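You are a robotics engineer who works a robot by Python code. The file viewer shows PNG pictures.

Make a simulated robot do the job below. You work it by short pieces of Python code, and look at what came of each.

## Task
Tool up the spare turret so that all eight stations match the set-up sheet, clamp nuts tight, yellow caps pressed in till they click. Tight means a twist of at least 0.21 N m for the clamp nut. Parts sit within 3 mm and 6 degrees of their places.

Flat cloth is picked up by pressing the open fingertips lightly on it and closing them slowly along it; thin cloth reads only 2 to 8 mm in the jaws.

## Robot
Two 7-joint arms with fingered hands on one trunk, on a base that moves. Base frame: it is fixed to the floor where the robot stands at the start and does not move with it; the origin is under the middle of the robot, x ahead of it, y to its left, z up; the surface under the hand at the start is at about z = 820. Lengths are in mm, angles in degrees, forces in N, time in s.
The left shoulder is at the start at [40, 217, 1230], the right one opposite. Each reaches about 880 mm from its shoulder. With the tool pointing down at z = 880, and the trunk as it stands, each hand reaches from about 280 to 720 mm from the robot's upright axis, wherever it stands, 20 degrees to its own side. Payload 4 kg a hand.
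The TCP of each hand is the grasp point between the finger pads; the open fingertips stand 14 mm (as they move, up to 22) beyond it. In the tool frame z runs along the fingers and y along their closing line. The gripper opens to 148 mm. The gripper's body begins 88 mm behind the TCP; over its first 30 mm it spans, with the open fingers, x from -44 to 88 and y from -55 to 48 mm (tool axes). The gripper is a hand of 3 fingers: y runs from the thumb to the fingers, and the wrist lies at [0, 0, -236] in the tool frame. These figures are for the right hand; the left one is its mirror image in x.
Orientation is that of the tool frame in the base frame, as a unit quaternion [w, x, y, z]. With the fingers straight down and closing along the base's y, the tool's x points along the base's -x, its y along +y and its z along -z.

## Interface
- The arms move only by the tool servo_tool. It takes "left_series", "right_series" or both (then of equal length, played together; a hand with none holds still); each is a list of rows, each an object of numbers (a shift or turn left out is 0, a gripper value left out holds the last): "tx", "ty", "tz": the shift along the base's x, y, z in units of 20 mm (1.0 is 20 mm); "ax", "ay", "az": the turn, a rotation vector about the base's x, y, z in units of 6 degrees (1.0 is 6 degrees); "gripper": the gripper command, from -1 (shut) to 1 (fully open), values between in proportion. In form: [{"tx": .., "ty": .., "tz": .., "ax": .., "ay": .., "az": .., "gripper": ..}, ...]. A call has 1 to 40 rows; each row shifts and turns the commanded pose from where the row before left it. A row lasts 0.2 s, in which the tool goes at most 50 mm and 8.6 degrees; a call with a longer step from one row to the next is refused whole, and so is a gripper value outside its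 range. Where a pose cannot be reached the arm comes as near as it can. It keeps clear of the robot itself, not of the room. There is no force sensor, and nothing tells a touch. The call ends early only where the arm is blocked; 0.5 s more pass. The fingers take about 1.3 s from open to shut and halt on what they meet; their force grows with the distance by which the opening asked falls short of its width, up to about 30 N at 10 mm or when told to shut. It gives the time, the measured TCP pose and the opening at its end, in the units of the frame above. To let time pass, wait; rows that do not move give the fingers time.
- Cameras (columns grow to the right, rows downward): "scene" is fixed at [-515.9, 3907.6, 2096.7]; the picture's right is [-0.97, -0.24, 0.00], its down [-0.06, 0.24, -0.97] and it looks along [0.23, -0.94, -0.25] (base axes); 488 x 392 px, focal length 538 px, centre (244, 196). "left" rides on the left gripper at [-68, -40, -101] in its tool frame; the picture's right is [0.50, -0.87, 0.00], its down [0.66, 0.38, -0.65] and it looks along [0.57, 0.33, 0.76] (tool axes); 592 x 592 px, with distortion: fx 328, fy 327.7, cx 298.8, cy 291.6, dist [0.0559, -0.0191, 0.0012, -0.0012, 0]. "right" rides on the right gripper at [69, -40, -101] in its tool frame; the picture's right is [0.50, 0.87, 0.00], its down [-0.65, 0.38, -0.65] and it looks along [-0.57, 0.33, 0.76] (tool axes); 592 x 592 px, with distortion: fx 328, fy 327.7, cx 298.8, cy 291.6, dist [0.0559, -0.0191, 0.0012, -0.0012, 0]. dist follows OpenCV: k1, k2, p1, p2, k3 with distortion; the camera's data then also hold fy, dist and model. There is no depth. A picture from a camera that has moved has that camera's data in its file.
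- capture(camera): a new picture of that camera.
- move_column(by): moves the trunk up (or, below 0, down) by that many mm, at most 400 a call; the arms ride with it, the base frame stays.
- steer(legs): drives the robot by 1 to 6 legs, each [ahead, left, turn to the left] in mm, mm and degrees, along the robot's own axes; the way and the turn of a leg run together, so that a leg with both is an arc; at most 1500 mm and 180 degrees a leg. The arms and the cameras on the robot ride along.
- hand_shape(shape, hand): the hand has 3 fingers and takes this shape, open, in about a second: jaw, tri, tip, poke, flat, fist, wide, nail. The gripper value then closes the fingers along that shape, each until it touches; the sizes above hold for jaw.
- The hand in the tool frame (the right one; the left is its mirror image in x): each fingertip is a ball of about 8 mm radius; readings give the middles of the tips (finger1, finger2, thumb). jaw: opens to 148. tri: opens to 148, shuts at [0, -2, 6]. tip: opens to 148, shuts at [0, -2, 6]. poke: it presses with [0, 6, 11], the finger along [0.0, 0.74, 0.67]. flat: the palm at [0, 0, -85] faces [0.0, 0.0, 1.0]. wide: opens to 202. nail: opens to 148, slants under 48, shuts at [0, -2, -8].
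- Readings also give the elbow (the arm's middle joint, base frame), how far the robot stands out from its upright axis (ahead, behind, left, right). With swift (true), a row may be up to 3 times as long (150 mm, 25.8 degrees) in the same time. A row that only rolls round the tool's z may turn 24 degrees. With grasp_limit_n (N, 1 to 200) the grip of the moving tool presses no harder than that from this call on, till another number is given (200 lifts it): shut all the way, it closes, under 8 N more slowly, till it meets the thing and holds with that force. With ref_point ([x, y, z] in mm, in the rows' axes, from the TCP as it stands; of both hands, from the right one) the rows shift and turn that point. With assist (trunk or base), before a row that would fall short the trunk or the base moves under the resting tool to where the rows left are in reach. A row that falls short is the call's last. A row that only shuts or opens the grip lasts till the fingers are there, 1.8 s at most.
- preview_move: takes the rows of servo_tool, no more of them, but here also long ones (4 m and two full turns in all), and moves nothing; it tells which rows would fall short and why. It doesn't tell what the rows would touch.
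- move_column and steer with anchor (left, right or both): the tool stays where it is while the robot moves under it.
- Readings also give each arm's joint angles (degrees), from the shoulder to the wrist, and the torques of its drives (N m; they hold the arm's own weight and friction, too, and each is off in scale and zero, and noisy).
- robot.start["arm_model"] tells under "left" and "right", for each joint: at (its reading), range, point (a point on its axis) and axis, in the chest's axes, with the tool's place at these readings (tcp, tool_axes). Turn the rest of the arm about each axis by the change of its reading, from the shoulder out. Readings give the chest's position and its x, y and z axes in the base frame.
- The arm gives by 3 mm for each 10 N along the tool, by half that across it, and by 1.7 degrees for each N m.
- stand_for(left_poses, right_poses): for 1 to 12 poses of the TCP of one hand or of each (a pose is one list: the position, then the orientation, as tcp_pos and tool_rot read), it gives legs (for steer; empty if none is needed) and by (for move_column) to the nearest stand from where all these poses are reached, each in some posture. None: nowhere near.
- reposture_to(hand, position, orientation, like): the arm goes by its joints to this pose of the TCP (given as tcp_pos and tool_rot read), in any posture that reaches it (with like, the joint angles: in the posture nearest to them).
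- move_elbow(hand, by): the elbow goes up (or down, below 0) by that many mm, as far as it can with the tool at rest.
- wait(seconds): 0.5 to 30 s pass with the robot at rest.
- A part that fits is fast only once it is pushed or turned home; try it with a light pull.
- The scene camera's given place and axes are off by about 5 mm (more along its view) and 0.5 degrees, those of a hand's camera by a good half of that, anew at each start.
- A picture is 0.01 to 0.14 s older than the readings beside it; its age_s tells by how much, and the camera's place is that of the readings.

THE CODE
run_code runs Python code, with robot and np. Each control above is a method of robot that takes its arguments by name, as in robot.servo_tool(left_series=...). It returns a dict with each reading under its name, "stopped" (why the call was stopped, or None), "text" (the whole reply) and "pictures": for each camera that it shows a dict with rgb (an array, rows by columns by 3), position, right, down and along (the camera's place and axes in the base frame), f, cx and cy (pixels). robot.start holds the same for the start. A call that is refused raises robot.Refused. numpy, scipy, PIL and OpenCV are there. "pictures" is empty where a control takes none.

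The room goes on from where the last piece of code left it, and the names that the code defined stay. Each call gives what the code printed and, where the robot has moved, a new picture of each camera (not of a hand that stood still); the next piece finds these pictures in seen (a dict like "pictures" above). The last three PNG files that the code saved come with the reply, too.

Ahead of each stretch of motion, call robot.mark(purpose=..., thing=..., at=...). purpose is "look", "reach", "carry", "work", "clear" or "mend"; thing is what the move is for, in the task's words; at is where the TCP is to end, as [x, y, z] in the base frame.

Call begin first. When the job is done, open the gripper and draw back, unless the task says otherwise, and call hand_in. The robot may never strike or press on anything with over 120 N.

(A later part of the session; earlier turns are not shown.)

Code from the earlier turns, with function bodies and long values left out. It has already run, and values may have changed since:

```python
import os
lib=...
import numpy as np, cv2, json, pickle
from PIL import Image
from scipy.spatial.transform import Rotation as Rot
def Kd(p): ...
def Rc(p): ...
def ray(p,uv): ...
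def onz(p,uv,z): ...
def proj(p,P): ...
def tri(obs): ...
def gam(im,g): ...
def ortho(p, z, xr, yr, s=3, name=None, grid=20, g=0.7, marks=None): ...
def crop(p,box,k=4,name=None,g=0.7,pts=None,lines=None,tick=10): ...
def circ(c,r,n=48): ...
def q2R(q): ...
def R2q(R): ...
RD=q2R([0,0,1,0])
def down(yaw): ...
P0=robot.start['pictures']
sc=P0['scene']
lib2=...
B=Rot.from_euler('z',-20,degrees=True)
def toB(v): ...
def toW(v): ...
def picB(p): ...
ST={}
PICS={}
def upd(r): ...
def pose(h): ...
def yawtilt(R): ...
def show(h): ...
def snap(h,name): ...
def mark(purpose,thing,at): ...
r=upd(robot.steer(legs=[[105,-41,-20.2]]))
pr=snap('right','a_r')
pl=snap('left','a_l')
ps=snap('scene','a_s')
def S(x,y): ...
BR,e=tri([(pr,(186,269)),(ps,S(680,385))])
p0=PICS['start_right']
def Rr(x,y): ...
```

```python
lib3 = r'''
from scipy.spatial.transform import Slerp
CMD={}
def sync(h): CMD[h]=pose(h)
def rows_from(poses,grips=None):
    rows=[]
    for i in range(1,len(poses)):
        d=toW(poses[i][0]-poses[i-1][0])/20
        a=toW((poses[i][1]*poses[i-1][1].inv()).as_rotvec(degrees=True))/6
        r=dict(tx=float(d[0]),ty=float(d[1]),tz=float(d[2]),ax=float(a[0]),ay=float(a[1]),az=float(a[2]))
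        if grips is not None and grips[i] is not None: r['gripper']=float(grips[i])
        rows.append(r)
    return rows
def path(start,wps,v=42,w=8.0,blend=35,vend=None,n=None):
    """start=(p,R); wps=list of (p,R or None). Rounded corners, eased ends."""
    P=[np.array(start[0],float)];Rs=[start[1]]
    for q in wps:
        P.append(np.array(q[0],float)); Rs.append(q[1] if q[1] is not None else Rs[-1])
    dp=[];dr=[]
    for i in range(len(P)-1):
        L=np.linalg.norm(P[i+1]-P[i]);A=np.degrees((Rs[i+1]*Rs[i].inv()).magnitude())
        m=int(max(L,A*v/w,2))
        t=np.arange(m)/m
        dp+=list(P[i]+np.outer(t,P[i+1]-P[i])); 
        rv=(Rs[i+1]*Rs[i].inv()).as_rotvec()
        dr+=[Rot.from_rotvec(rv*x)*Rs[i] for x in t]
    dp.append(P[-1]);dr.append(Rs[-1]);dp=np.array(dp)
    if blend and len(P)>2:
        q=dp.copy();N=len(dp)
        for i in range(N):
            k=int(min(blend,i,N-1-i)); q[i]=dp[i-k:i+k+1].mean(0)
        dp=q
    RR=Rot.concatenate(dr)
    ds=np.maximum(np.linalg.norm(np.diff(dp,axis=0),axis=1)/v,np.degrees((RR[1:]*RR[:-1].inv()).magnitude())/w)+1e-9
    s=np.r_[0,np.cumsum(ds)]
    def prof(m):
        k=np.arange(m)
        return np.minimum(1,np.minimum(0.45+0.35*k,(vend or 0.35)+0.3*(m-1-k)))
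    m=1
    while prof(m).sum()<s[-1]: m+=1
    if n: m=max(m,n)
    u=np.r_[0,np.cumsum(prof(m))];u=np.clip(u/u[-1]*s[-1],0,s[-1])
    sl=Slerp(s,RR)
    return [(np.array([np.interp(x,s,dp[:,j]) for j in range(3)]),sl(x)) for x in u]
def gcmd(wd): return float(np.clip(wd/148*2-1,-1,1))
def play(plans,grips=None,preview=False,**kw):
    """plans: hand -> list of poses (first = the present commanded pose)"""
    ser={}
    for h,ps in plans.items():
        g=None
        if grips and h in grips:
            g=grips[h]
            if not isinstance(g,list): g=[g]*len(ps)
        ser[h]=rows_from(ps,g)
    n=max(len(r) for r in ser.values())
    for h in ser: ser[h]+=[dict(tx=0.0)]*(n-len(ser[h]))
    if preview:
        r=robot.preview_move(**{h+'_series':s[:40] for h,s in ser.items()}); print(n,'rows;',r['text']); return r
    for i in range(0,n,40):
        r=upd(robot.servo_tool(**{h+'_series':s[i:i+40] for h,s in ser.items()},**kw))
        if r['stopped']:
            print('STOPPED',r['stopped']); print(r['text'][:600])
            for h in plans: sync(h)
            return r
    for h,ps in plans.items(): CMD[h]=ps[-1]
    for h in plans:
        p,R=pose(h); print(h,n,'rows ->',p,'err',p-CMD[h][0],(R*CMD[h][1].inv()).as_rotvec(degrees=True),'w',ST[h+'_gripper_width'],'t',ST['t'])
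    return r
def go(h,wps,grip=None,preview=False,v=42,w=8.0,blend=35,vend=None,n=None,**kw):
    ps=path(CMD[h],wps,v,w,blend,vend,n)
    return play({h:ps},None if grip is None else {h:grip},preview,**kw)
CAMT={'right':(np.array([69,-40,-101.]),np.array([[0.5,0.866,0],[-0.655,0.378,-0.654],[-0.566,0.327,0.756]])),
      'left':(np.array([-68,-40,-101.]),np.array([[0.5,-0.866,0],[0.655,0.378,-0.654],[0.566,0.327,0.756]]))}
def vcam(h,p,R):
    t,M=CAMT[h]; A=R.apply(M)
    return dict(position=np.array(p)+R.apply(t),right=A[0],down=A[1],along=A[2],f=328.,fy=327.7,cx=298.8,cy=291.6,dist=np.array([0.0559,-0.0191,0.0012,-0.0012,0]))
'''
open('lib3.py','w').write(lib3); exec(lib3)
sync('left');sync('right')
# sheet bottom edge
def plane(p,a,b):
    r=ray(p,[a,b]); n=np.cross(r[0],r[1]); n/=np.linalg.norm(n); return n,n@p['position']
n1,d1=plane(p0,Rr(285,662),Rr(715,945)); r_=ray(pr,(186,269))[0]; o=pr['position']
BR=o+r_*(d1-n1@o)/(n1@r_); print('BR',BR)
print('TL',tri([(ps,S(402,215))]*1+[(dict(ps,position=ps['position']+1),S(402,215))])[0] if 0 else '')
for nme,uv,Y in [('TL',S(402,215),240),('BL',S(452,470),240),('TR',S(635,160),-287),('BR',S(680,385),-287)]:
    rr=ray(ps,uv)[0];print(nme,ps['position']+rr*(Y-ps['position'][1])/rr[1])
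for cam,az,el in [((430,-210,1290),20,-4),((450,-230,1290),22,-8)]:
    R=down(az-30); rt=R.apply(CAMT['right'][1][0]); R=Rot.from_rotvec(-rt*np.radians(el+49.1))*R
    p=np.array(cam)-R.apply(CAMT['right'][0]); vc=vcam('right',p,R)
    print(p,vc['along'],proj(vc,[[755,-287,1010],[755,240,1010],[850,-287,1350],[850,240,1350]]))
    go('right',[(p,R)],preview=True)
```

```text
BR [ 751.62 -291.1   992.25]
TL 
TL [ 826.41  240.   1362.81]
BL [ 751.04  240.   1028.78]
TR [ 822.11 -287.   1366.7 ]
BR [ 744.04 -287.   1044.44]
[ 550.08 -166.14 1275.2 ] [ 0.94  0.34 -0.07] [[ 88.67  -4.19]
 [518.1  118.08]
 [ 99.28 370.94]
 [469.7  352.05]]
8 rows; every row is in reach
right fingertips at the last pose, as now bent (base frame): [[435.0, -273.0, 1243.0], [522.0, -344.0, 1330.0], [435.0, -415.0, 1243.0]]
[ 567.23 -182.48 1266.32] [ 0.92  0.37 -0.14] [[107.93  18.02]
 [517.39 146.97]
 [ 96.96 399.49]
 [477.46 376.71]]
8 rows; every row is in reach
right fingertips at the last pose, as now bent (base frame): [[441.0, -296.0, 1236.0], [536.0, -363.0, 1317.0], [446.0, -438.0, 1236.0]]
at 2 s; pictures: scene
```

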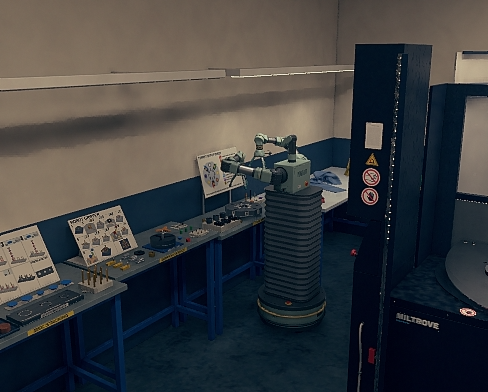

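```python
cam,az,el=(405,-185,1265),16,-4
R=down(az-30); rt=R.apply(CAMT['right'][1][0]); R=Rot.from_rotvec(-rt*np.radians(el+49.1))*R
p=np.array(cam)-R.apply(CAMT['right'][0]); vc=vcam('right',p,R)
print(proj(vc,[[752,-291,992],[752,240,992],[830,-287,1340],[830,240,1340]]))
mark('look','set-up sheet',p)
go('right',[(p,R)])
q=snap('right','sheet')
# rectify the sheet
O=np.array([752,-291,992.]); up=np.array([78,0,348.]);up/=np.linalg.norm(up)
a,b=np.meshgrid(np.arange(560,-20,-0.4),np.arange(400,-20,-0.4))
uv=proj(q,O+a[...,None]*np.array([0,1,0])+b[...,None]*up).astype(np.float32)
Image.fromarray(cv2.remap(q['rgb'],uv[...,0],uv[...,1],cv2.INTER_CUBIC)).save('sheet.png')
```

```text
[[ 90.44  28.24]
 [523.29 119.23]
 [105.9  382.75]
 [485.85 363.59]]
right 8 rows -> [ 529.16 -149.85 1249.8 ] err [ 1.32 -0.23 -0.4 ] [-0.03  0.16  0.28] w 147.9 t 4.4
at 4 s; pictures: scene, right, sheet.png
```

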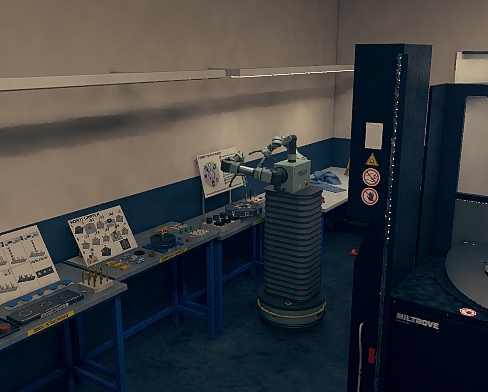

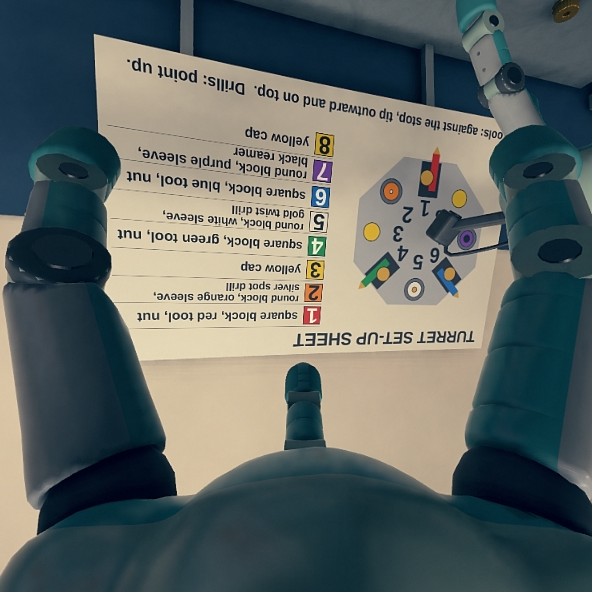

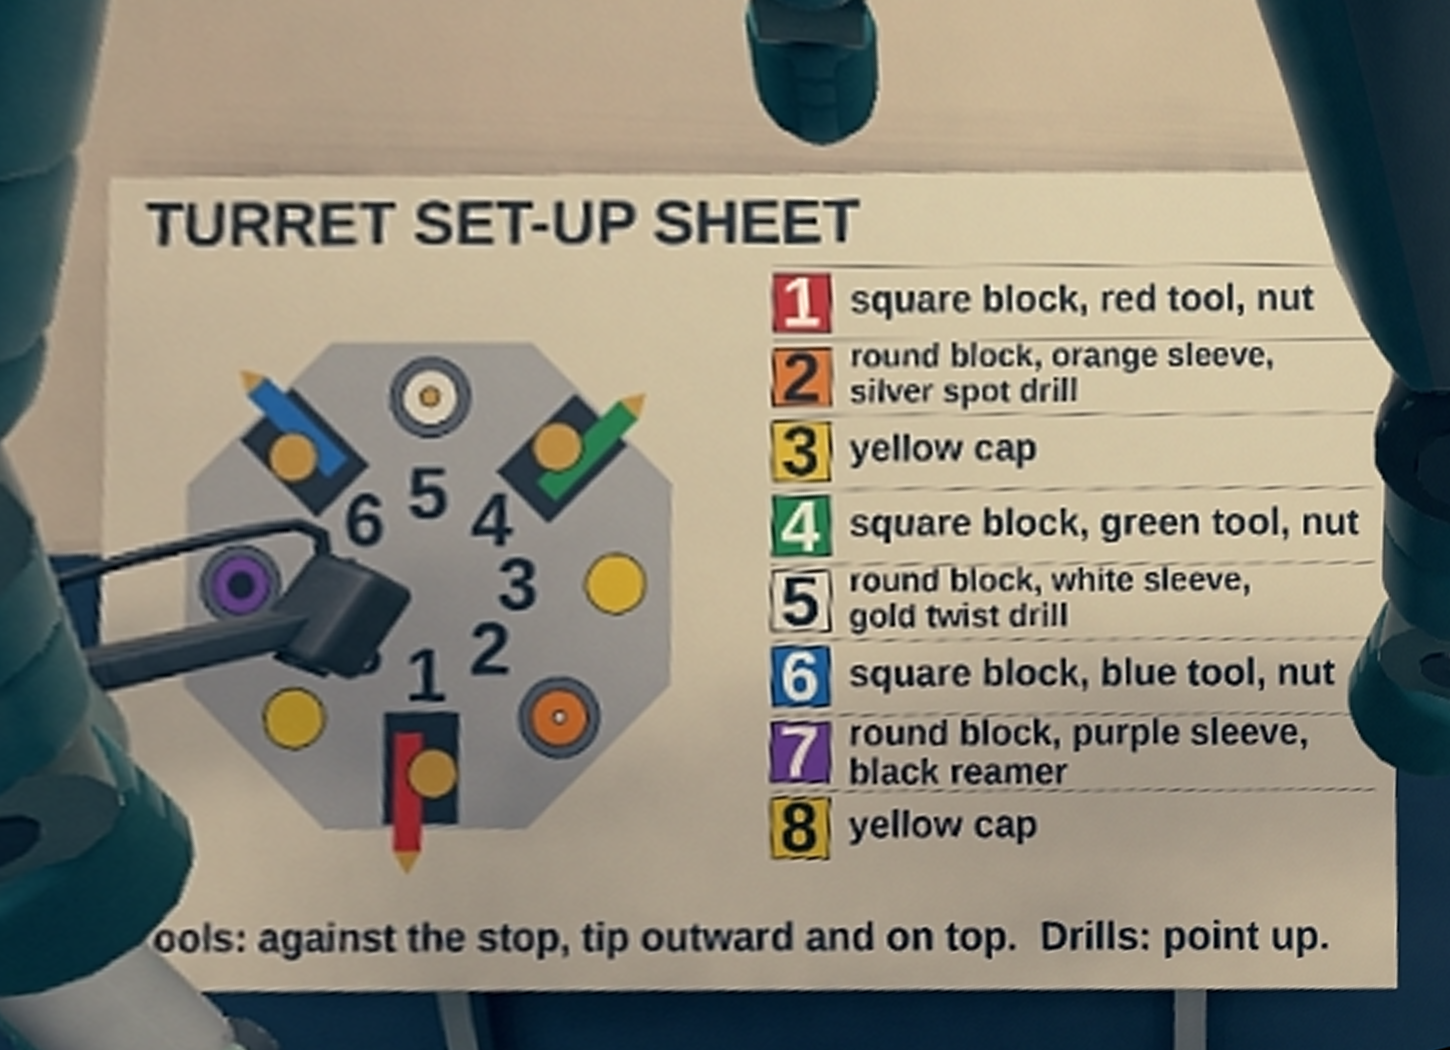

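```python
l0=PICS['start_left']
crop(p0,(330,190,520,380),7,'c1.png',g=0.5)
crop(l0,(0,0,370,120),4,'c2.png',g=0.5)
crop(pl,(50,160,270,360),6.5,'c3.png',g=0.5)
```

```text
at 4 s; pictures: c1.png, c2.png, c3.png
```

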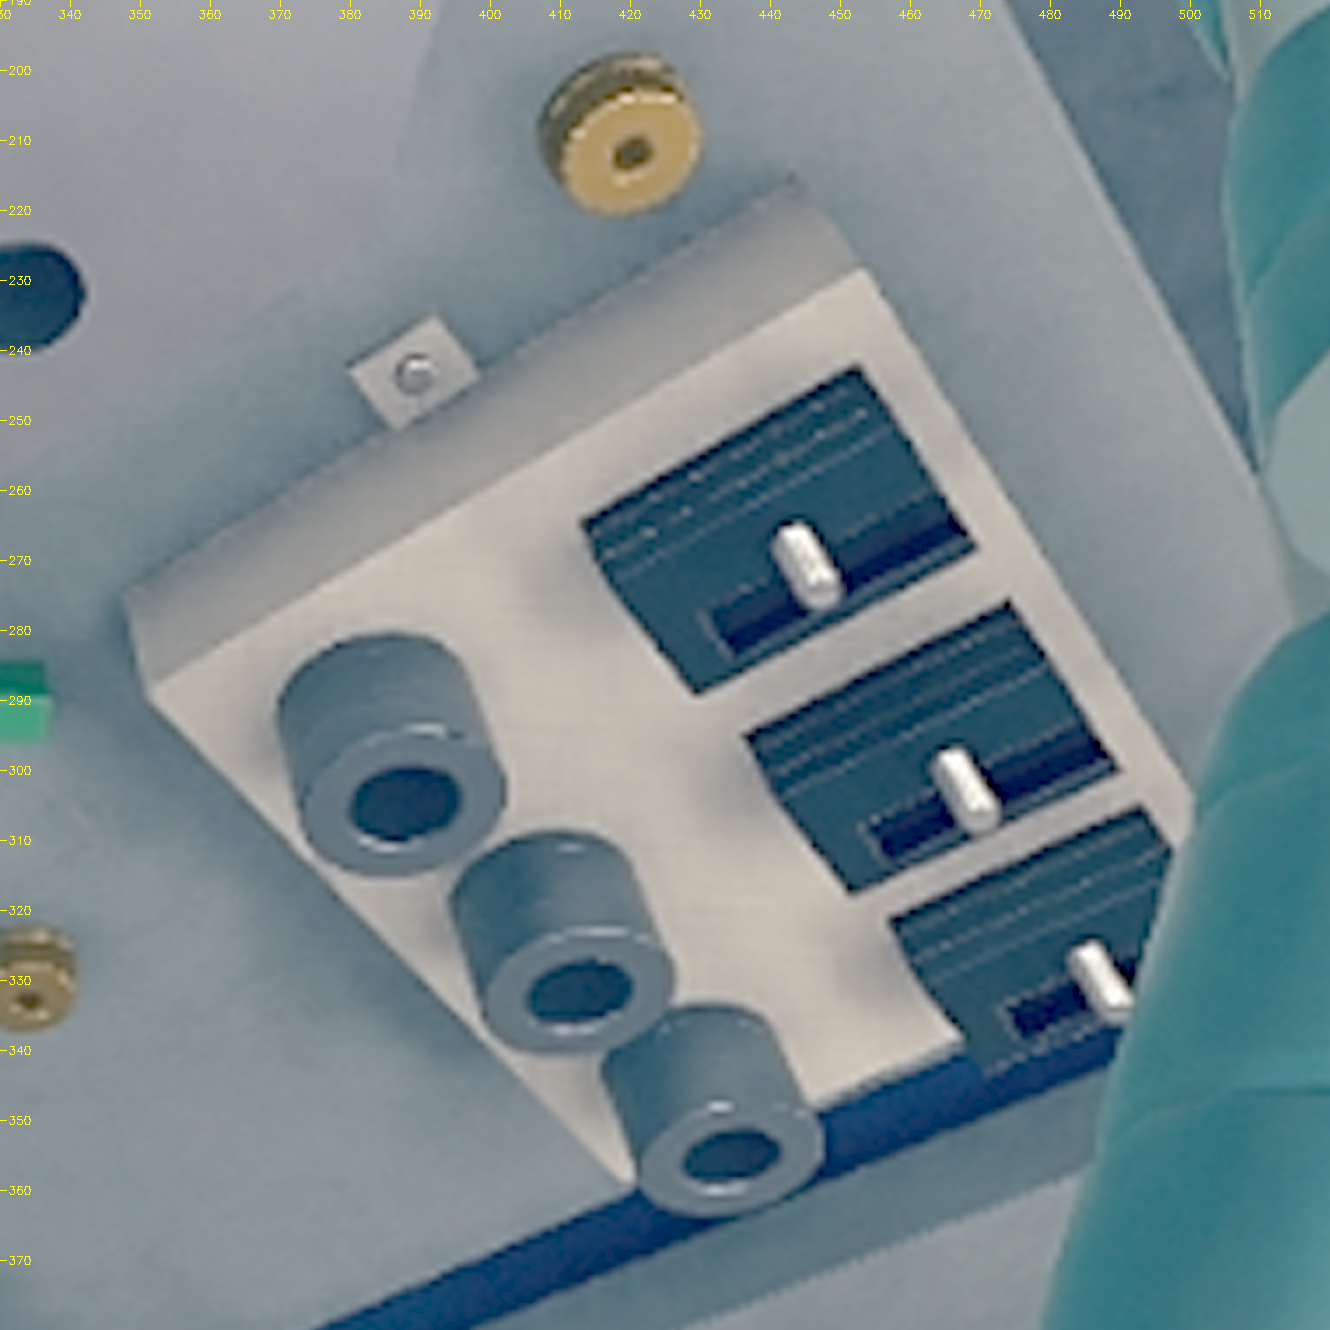

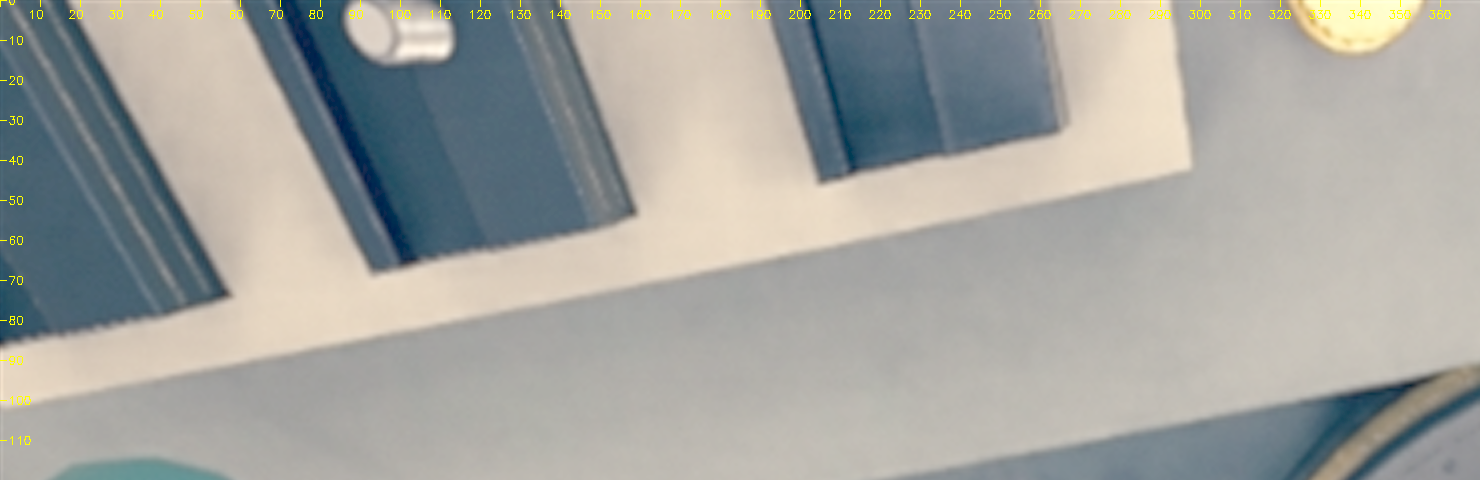

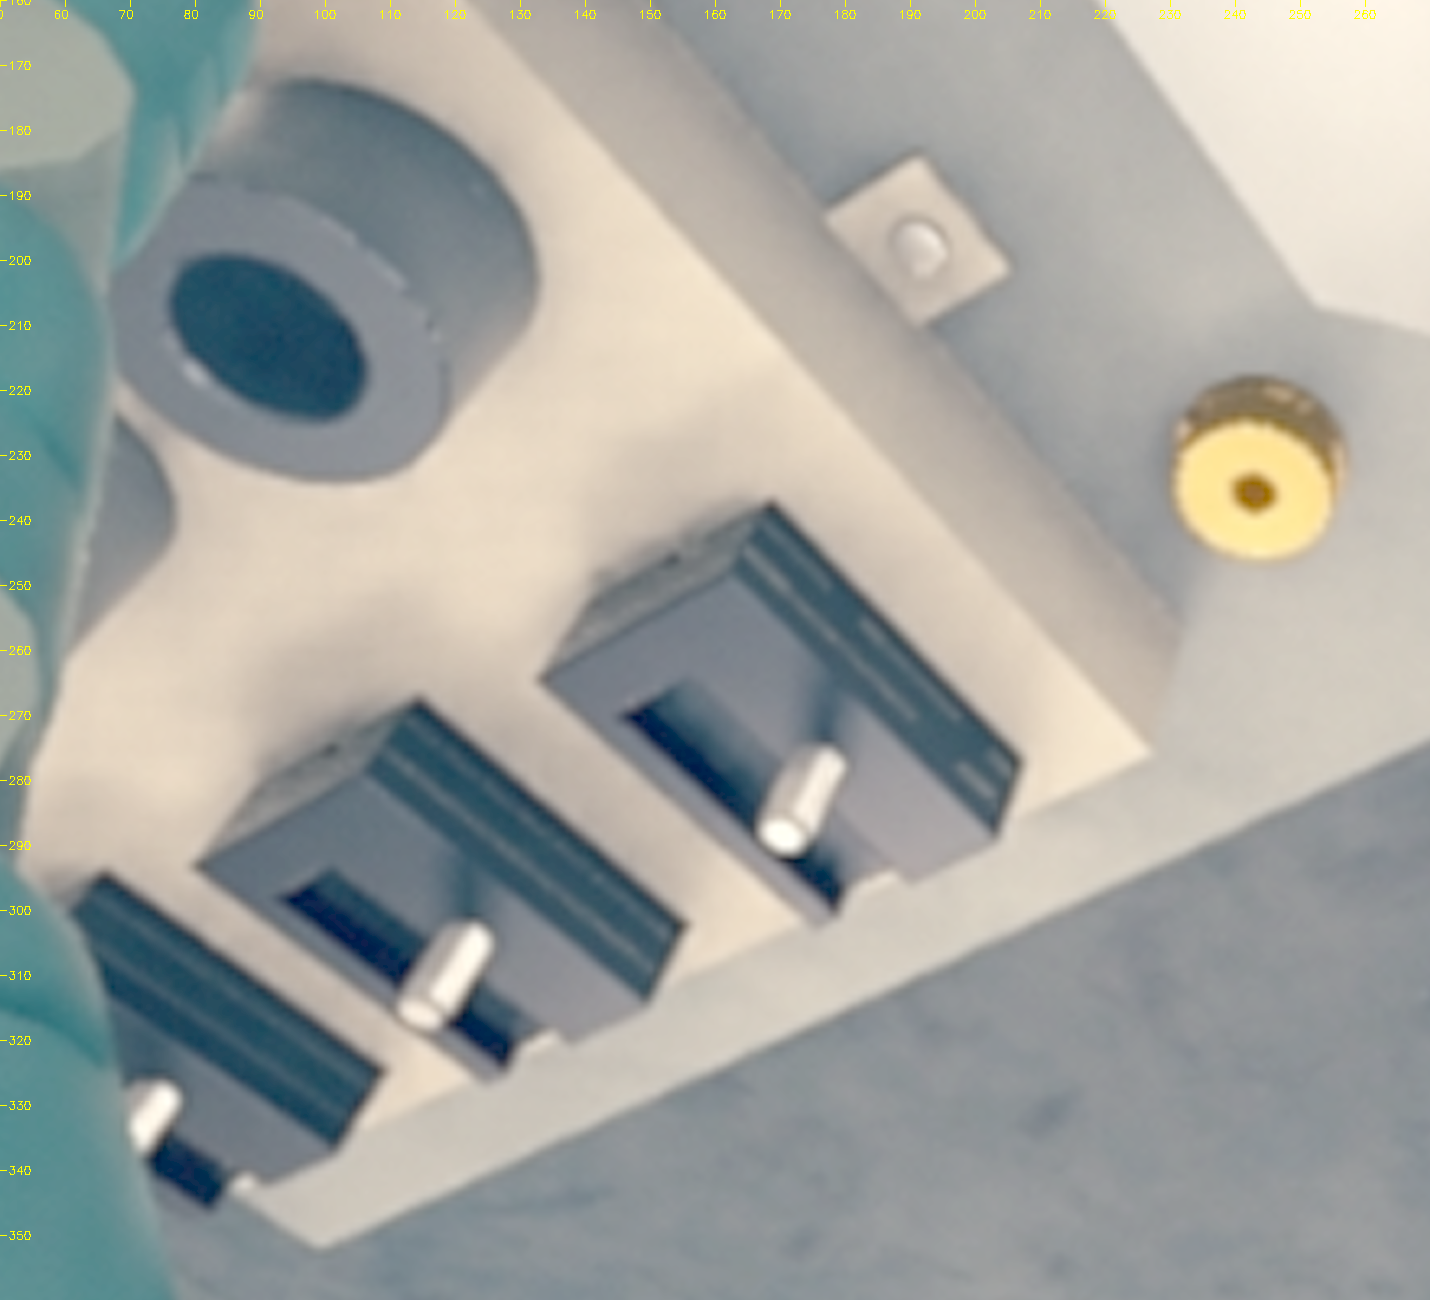

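```python
def C1(x,y): return (330+x/7,190+y/7)
def C2(x,y): return (x/4,y/4)
def C3(x,y): return (50+x/6.5,160+y/6.5)
T={'rack top corner':[(p0,C1(866,268)),(l0,C2(1192,169)),(pl,C3(1153,752))],
'rack bottom corner':[(p0,C1(795,178)),(pl,C3(1183,625))],
'b1 bottom back right':[(p0,C1(580,523)),(pl,C3(772,499))],
'b1 bottom front right':[(p0,C1(859,364)),(l0,C2(1068,125)),(pl,C3(1024,762))],
'b1 top back left':[(p0,C1(696,696)),(pl,C3(538,680))],
'b1 top front left':[(p0,C1(977,546)),(l0,C2(820,184)),(pl,C3(819,927))],
'b1 top front right':[(l0,C2(1054,132)),(pl,C3(997,838))],
'b2 bottom back right':[(p0,C1(744,737)),(pl,C3(419,696))],
'b2 bottom front right':[(p0,C1(1009,601)),(l0,C2(637,214)),(pl,C3(688,925))],
'b2 top front left':[(p0,C1(1118,770)),(l0,C2(373,273)),(pl,C3(487,1083))],
'b3 bottom back right':[(p0,C1(889,918)),(pl,C3(104,873))],
'b3 bottom front right':[(p0,C1(1143,805)),(l0,C2(231,295)),(pl,C3(386,1072))],
'stud1 top':[(p0,C1(822,597)),(pl,C3(781,836))],
'stud2 top':[(p0,C1(981,819)),(l0,C2(372,32)),(pl,C3(421,1012))],
'round1 top':[(p0,C1(406,802)),(pl,C3(268,339))],
'nut top':[(p0,C1(632,153)),(pl,C3(1253,493))],
}
for k,o in T.items(): print(k,*tri(o))
ortho(pl,884,(400,640),(200,450),s=5,name='o1.png',grid=10,g=0.5)
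ortho(p0,820,(380,860),(-250,520),s=1.9,name='o2.png',grid=50)
```

```text
rack top corner [448.23 211.67 858.87] [2.0, 1.3, 2.8]
rack bottom corner [448.92 213.93 815.07] [1.8, 2.1]
b1 bottom back right [524.02 239.01 852.33] [1.9, 2.6]
b1 bottom front right [458.72 233.85 858.86] [2.3, 1.4, 3.2]
b1 top back left [523.95 283.18 875.47] [2.4, 3.4]
b1 top front left [458.54 278.13 879.99] [2.9, 0.4, 3.8]
b1 top front right [459.77 234.24 886.53] [2.2, 1.1]
b2 bottom back right [524.45 325.95 852.4 ] [2.2, 3.2]
b2 bottom front right [459.02 321.24 856.83] [2.7, 0.8, 3.6]
b2 top front left [459.08 365.96 878.77] [3.3, 0.2, 4.1]
b3 bottom back right [524.13 414.12 851.38] [2.8, 4.3]
b3 bottom front right [459.02 409.09 855.58] [2.8, 0.3, 4.0]
stud1 top [488.21 252.11 898.68] [3.0, 3.9]
stud2 top [488.82 337.2  898.84] [3.1, 0.6, 4.6]
round1 top [590.11 263.39 881.38] [1.9, 3.2]
nut top [473.   176.41 828.16] [1.9, 2.3]
at 4 s; pictures: o1.png, o2.png
```

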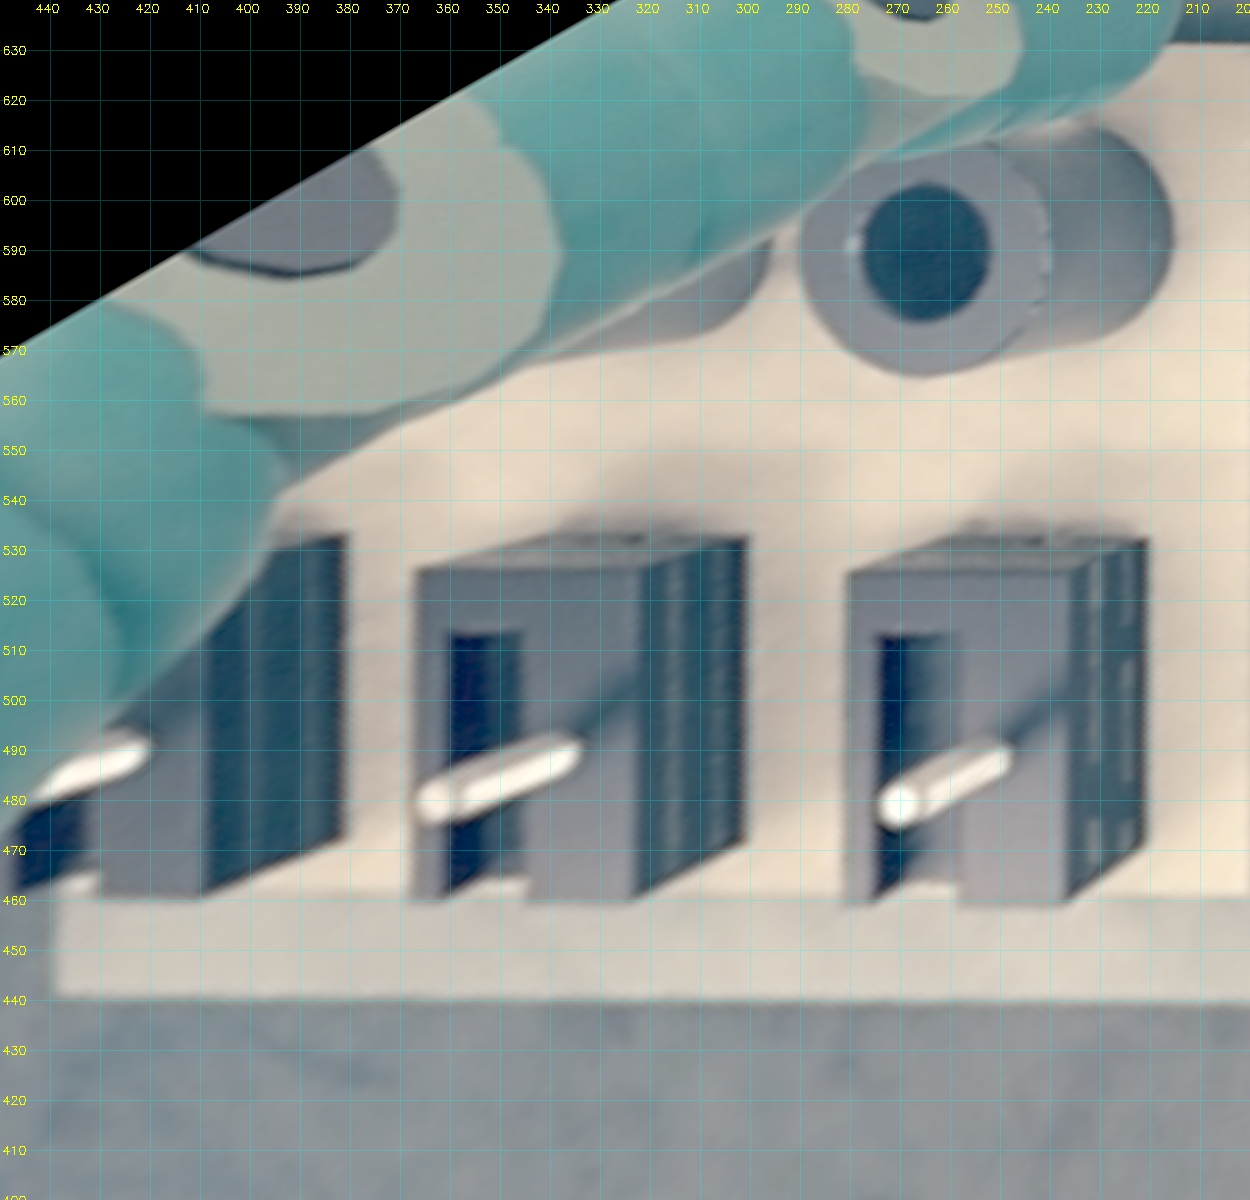

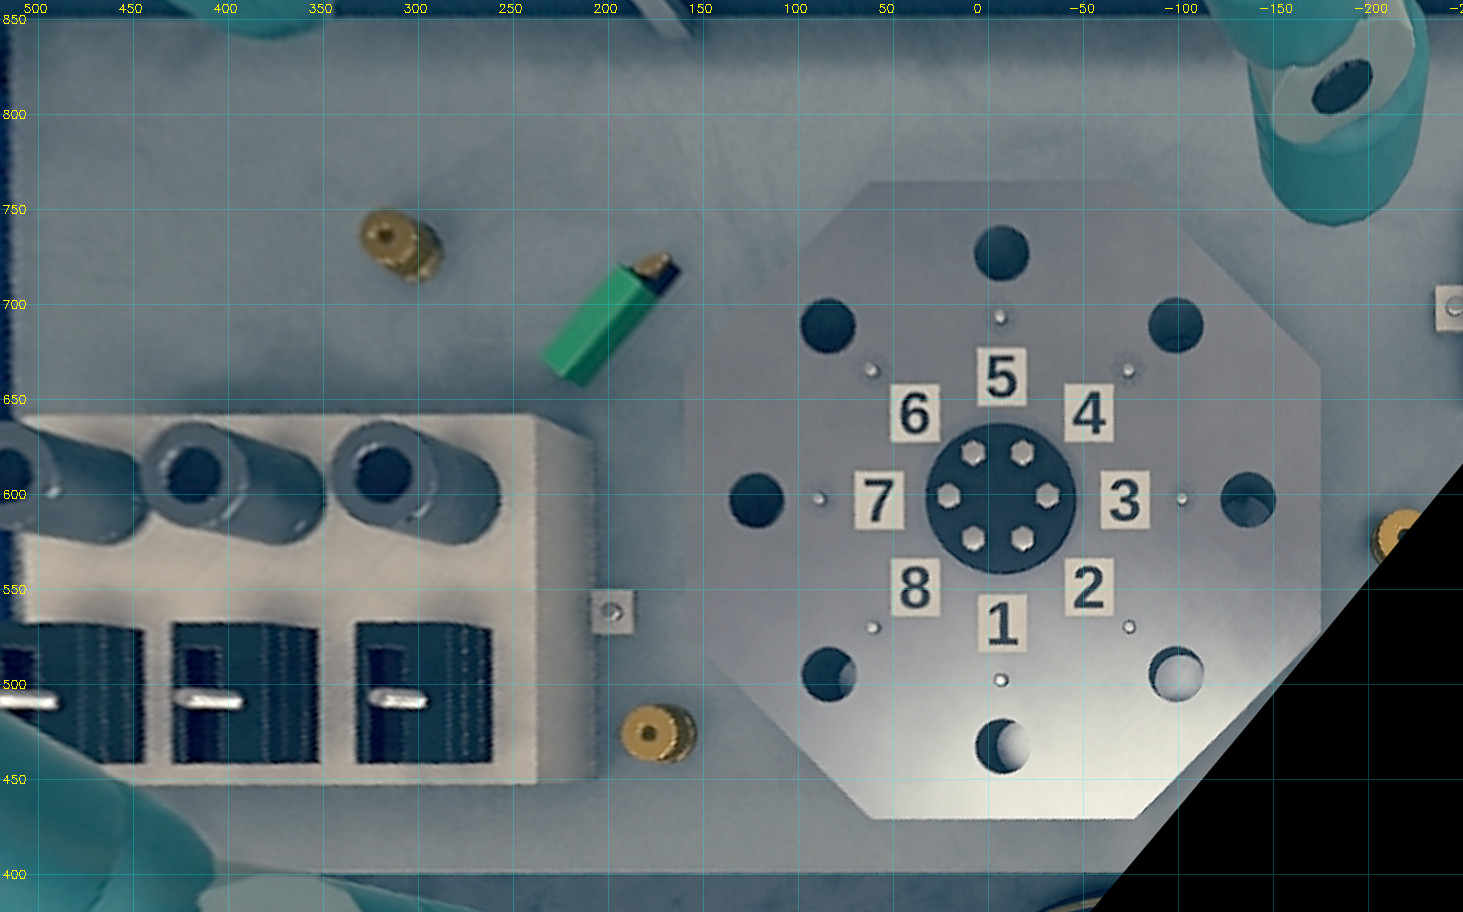

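```python
for n,h in (('start_right','right'),('start_left','left')):
    PICS[n]['hand']=h; PICS[n]['tcp']=toB(robot.start[h+'_tcp_pos']); PICS[n]['R']=B.inv()*q2R(robot.start[h+'_tool_rot']); PICS[n]['tips']=np.array(robot.start[h+'_fingertips'])
snap('left','sheet_l'); snap('right','sheet2')
for n,p in PICS.items():
    if 'tcp' in p:
        Rm=p['R'].inv().apply(Rc(p))
        print(n,p['tcp'],p['position'],p['R'].inv().apply(p['position']-p['tcp']),np.round(Rot.from_matrix(Rm.T).as_rotvec(degrees=True),2))
print(robot.capture(camera='left')['text'])
print(os.listdir('pics'))
```

```text
start_left [ 395.13  220.75 1079.9 ] [ 471.48  206.3  1183.2 ] [ -66.8   -39.49 -103.38] [-36.95  21.47 -57.37]
start_right [ 514.62  -59.9  1181.3 ] [ 463.45 -122.8  1280.8 ] [ 69.6 -41.6 -99.5] [-37.01 -21.32  57.36]
a_r [ 571.81 -252.99 1181.3 ] [ 503.35 -294.4  1281.6 ] [  68.64  -40.99 -100.36] [-36.89 -21.21  57.39]
a_l [ 554.32   50.32 1081.  ] [ 623.68   11.5  1182.8 ] [ -69.07  -38.75 -102.02] [-36.89  21.32 -57.41]
sheet [ 529.16 -149.85 1249.8 ] [ 406.84 -187.14 1265.4 ] [  68.1   -41.05 -101.36] [-36.93 -21.42  57.25]
sheet_l [ 556.21   51.55 1080.7 ] [ 623.52   11.34 1181.7 ] [ -67.02  -40.13 -101.22] [-36.9   21.39 -57.55]
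sheet2 [ 529.16 -149.85 1249.8 ] [ 406.84 -187.14 1265.4 ] [  68.1   -41.05 -101.36] [-36.93 -21.42  57.25]
taken
['001_scene.png', '014_right.json', '001_right.png', '004_right.png', '012_right.png', '009_scene.png', '011_right.json', '004_right.json', '000_scene.png', '000_left.json', '003_right.png', '006_scene.png', '001_right.json', '000_left.png', '003_left.json', '009_scene.json', '000_scene.json', '015_left.png', '011_right.png', '013_left.json', '013_left.png', '012_left.png', '003_scene.json', '009_right.json', '003_scene.png', '000_right.png', '001_left.png', '009_left.json', '006_scene.json', '009_right.png', '001_left.json', '014_right.png', '015_left.json', '009_left.png', '012_scene.png', '005_left.json', '012_left.json', '005_left.png', '003_right.json', '003_left.png', '012_right.json', '001_scene.json', '000_right.json', '012_scene.json']
at 4 s; pictures: none, as the robot has not moved
```

```python
lib4 = r'''
from scipy.optimize import least_squares
from scipy.ndimage import map_coordinates, gaussian_filter, gaussian_filter1d
def samp(p,uv,ch=None):
    im=p['rgb'].astype(float)
    if ch is None: im=im.mean(2)
    else: im=im@np.array(ch,float)
    return map_coordinates(im,[uv[...,1],uv[...,0]],order=1,mode='constant',cval=np.nan)
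def edges(p,P,N,rng=3.,sign=0,ch=None,thr=3):
    """P: 3D points, N: 3D unit normals; returns offsets (mm) of the strongest edge, and its strength"""
    t=np.linspace(-rng,rng,61)
    uv=proj(p,P[:,None,:]+t[None,:,None]*N[:,None,:])
    pxl=np.linalg.norm(uv[:,-1]-uv[:,0],axis=1)/60
    v=samp(p,uv,ch); off=np.full(len(P),np.nan); st=np.zeros(len(P))
    for i in range(len(P)):
        if np.isnan(v[i]).any() or pxl[i]<1e-4: continue
        g=gaussian_filter1d(v[i],max(0.6/pxl[i],0.7),order=1,mode='nearest')/pxl[i]
        g=np.abs(g) if sign==0 else g*sign
        j=int(np.argmax(g))
        if j in(0,60) or g[j]<thr: continue
        d=0.5*(g[j-1]-g[j+1])/(g[j-1]-2*g[j]+g[j+1]-1e-12)
        off[i]=t[j]+d*(t[1]-t[0]); st[i]=g[j]
    return off,st
def fitcirc(p,c,r,rng=3.,sign=0,ch=None,arc=(0,360),fixr=False,thr=3,it=3,n=72):
    c=np.array(c,float); a=np.radians(np.linspace(arc[0],arc[1],n,endpoint=False)) if np.ndim(arc)==1 else np.radians(np.concatenate([np.linspace(x,y,n//len(arc)) for x,y in arc]))
    N=np.c_[np.cos(a),np.sin(a),0*a]
    for k in range(it):
        off,st=edges(p,c+r*N,N,rng if k==0 else max(rng/2,1.5),sign,ch,thr); ok=~np.isnan(off)
        if ok.sum()<8: return None
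        A=N[ok,:2] if fixr else np.c_[N[ok,:2],np.ones(ok.sum())]
        s=least_squares(lambda x:A@x-off[ok],np.zeros(A.shape[1]),loss='cauchy',f_scale=0.25)
        c[:2]+=s.x[:2]
        if not fixr: r+=s.x[2]
    inl=np.abs(s.fun)<0.5
    return dict(c=c,r=float(r),rms=float(np.sqrt(np.mean(s.fun[inl]**2))) if inl.any() else 9,frac=float(inl.sum()/len(a)))
def fitsq(p,c,h,rng=2.5):
    c=np.array(c,float); t=np.linspace(-0.75,0.75,10)
    for k in range(3):
        P=[];N=[]
        for nrm,hh in(((1,0,0),h[0]),((-1,0,0),h[0]),((0,1,0),h[1]),((0,-1,0),h[1])):
            nrm=np.array(nrm,float);tg=np.cross([0,0,1],nrm)
            P+=list(c+nrm*hh+np.outer(t,tg)*min(h));N+=[nrm]*10
        P=np.array(P);N=np.array(N)
        off,st=edges(p,P,N,rng if k==0 else 1.5,-1,(1,0.3,-0.6),2);ok=~np.isnan(off)
        if min(ok.reshape(4,10).sum(1))<5: return None
        A=np.c_[N[ok,:2],np.abs(N[ok,:2])]
        s=least_squares(lambda x:A@x-off[ok],np.zeros(4),loss='cauchy',f_scale=0.25)
        c[:2]+=s.x[:2];h=np.array(h)+s.x[2:]
    return dict(c=c,h=h,frac=float((np.abs(s.fun)<0.5).sum()/40))
def stang(k): return 180+45*(k-1)
def uvec(a): return np.array([np.cos(np.radians(a)),np.sin(np.radians(a)),0])
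TUR=dict(c=np.array([578,-23,885.]),yaw=0.,R=112.,RL=56.)
def station(k,r=None): return TUR['c']+(TUR['R'] if r is None else r)*uvec(stang(k)+TUR['yaw'])
'''
open('lib4.py','w').write(lib4); exec(lib4)
for n in ('start_right','a_r','a_l'):
    p=PICS[n]
    for k in range(1,9):
        f=fitcirc(p,station(k),12.3,rng=5,sign=1); g=fitsq(p,station(k,56),(13,11),rng=4)
        print(n,k,f and (f['c'],round(f['r'],2),round(f['rms'],2),round(f['frac'],2)),g and (g['c'],g['h'],g['frac']))
a=crop(PICS['start_scene'],(215,185,295,225),14,g=0.6); b=crop(PICS['a_s'],(215,185,295,225),14,g=0.6)
Image.fromarray(np.vstack([a,b])).save('c1.png')
```

```text
start_right 1 (array([466.83, -23.93, 885.  ]), 12.59, 0.11, 0.96) (array([522.46, -23.67, 885.  ]), array([12.91, 10.91]), 1.0)
start_right 2 (array([ 499.47, -102.3 ,  885.  ]), 12.65, 0.11, 1.0) (array([538.87, -62.93, 885.  ]), array([12.96, 10.94]), 1.0)
start_right 3 (array([ 578.3 , -134.78,  885.  ]), 12.6, 0.09, 1.0) (array([578.27, -79.16, 885.  ]), array([12.97, 10.98]), 1.0)
start_right 4 (array([ 657.12, -102.13,  885.  ]), 12.61, 0.12, 1.0) (array([617.59, -62.76, 885.  ]), array([12.96, 10.99]), 1.0)
start_right 5 (array([689.65, -23.4 , 885.  ]), 12.63, 0.13, 1.0) (array([633.93, -23.44, 885.  ]), array([13.07, 10.97]), 1.0)
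start_right 6 (array([656.77,  55.18, 885.  ]), 12.59, 0.15, 1.0) (array([617.45,  15.87, 885.  ]), array([13.02, 10.96]), 1.0)
start_right 7 (array([577.93,  87.47, 885.  ]), 12.56, 0.14, 1.0) (array([578.08,  32.  , 885.  ]), array([13.03, 10.98]), 1.0)
start_right 8 (array([499.26,  54.67, 885.  ]), 12.46, 0.14, 1.0) (array([538.72,  15.66, 885.  ]), array([12.96, 10.94]), 1.0)
a_r 1 (array([466.95, -24.55, 885.  ]), 12.68, 0.1, 0.5) None
a_r 2 (array([ 499.46, -103.05,  885.  ]), 12.5, 0.1, 1.0) (array([538.75, -63.67, 885.  ]), array([12.93, 10.96]), 1.0)
a_r 3 (array([ 578.21, -135.56,  885.  ]), 12.57, 0.13, 1.0) (array([578.09, -79.81, 885.  ]), array([12.98, 10.98]), 1.0)
a_r 4 (array([ 656.67, -102.84,  885.  ]), 12.54, 0.16, 1.0) (array([617.38, -63.52, 885.  ]), array([12.96, 11.01]), 1.0)
a_r 5 (array([689.19, -24.25, 885.  ]), 12.58, 0.19, 1.0) (array([633.61, -24.3 , 885.  ]), array([13.03, 10.91]), 1.0)
a_r 6 (array([656.29,  54.04, 885.  ]), 12.47, 0.14, 1.0) (array([617.2 ,  14.92, 885.  ]), array([12.99, 11.11]), 1.0)
a_r 7 (array([577.31,  86.75, 885.  ]), 12.96, 0.2, 0.56) (array([577.9 ,  31.02, 885.  ]), array([12.98, 11.03]), 1.0)
a_r 8 (array([508.12,  60.09, 885.  ]), 20.19, 0.28, 0.17) (array([540.25,  14.72, 885.  ]), array([11.33, 10.97]), 0.8)
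a_l 1 (array([463.22, -24.65, 885.  ]), 12.88, 0.08, 1.0) (array([521.02, -24.89, 885.  ]), array([13.7 , 11.52]), 0.875)
a_l 2 (array([ 496.62, -106.69,  885.  ]), 12.93, 0.06, 1.0) (array([537.82, -66.09, 885.  ]), array([13.57, 11.33]), 0.825)
a_l 3 None None
a_l 4 None None
a_l 5 None None
a_l 6 None None
a_l 7 (array([579.61,  90.3 , 885.  ]), 12.86, 0.1, 0.94) (array([579.02,  32.21, 885.  ]), array([13.26, 11.14]), 0.8)
a_l 8 (array([497.67,  56.97, 885.  ]), 12.84, 0.1, 0.97) (array([538.27,  15.8 , 885.  ]), array([13.64, 11.44]), 0.875)
at 4 s; pictures: c1.png
```

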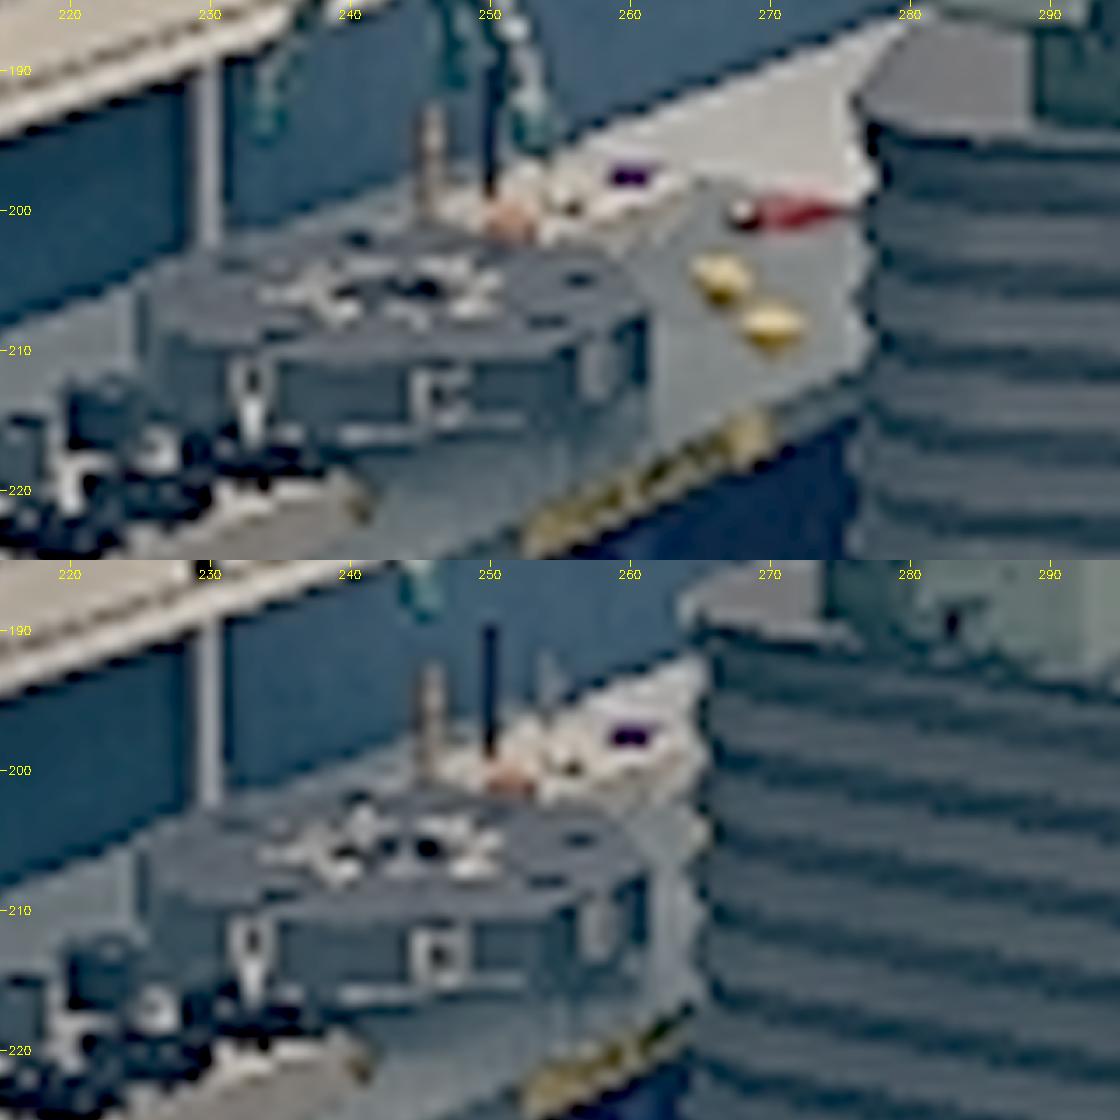

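```python
pR=np.array([485,-275,1070.]);yR=-55
vc=vcam('right',pR,down(yR))
for P in [(410,-300,820),(410,-530,820),(460,-230,820),(528,-308,830),(590,-470,820),(730,-435,900),(730,-287,900),(780,-520,820),(575,-215,830),(480,-450,820)]:
    print(P,proj(vc,P))
pL=np.array([505,215,1010.]);yL=90
vl=vcam('left',pL,down(yL))
for P in [(492,258,884),(492,344,884),(590,258,890),station(7),station(8),station(1),station(2),(473,176,835)]:
    print(P,proj(vl,P))
play({'right':path(CMD['right'],[(pR,down(yR))]),'left':path(CMD['left'],[(pL,down(yL))])},preview=True)
```

```text
(410, -300, 820) [233.39  36.62]
(410, -530, 820) [ 39.76 154.98]
(460, -230, 820) [333.56  60.51]
(528, -308, 830) [287.61 174.31]
(590, -470, 820) [198.17 265.1 ]
(730, -435, 900) [268.27 366.91]
(730, -287, 900) [374.04 336.1 ]
(780, -520, 820) [241.55 357.04]
(575, -215, 830) [386.95 177.15]
(480, -450, 820) [151.36 184.75]
(492, 258, 884) [243.97 108.22]
(492, 344, 884) [129.69 -79.12]
(590, 258, 890) [402.99  -2.5 ]
[578.  89. 885.] [452.88 250.96]
[498.8  56.2 885. ] [375.56 310.66]
[466. -23. 885.] [374.16 365.1 ]
[ 498.8 -102.2  885. ] [424.01 391.75]
(473, 176, 835) [288.86 198.19]
14 rows; every row is in reach
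left fingertips at the last pose, as now bent (base frame): [[534.0, 112.0, 1005.0], [486.0, -22.0, 1005.0], [625.0, 3.0, 1005.0]]
right fingertips at the last pose, as now bent (base frame): [[383.0, -345.0, 1065.0], [419.0, -483.0, 1065.0], [282.0, -446.0, 1065.0]]
at 4 s; pictures: scene
```

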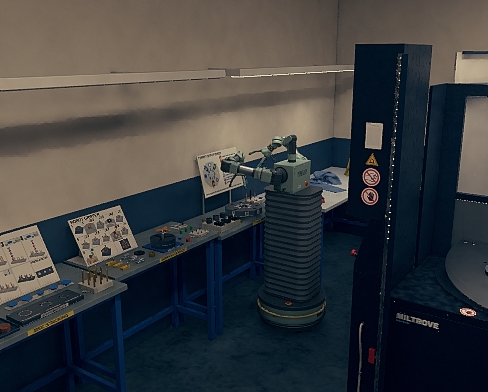

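```python
pL=np.array([505,240,1020.])
mark('reach','yellow cap (right hand) and square block (left hand)',pR)
a=path(CMD['right'],[(pR,down(yR))]); b=path(CMD['left'],[(pL,down(yL))],n=len(a)-1)
play({'right':a,'left':b})
def snap2(h,name):
    p=snap(h,name); p['cmd']=CMD[h]; return p
r1=snap2('right','r1'); l1=snap2('left','l1'); show('left'); show('right')
ortho(r1,830,(380,860),(-560,-100),s=2.6,name='o1.png',grid=20)
```

```text
right 14 rows -> [ 485.89 -276.28 1071.9 ] err [ 0.89 -1.28  1.9 ] [0.14 0.07 0.11] w 147.9 t 8.5
left 14 rows -> [ 503.57  241.5  1020.5 ] err [-1.43  1.5   0.5 ] [-0.   -0.   -0.11] w 147.9 t 8.5
left pos [ 503.57  241.5  1020.5 ] yaw,tilt (89.9, array([0., 0.])) w 147.9 J [88.2, 57.3, -81.0, 125.7, -126.8, 119.0, 27.9] stop None t 8.5
right pos [ 485.89 -276.28 1071.9 ] yaw,tilt (-54.9, array([-0.1,  0.1])) w 147.9 J [93.0, 56.6, -75.8, 128.4, -123.6, 127.3, 173.1] stop None t 8.5
at 9 s; pictures: scene, right, left, o1.png
```

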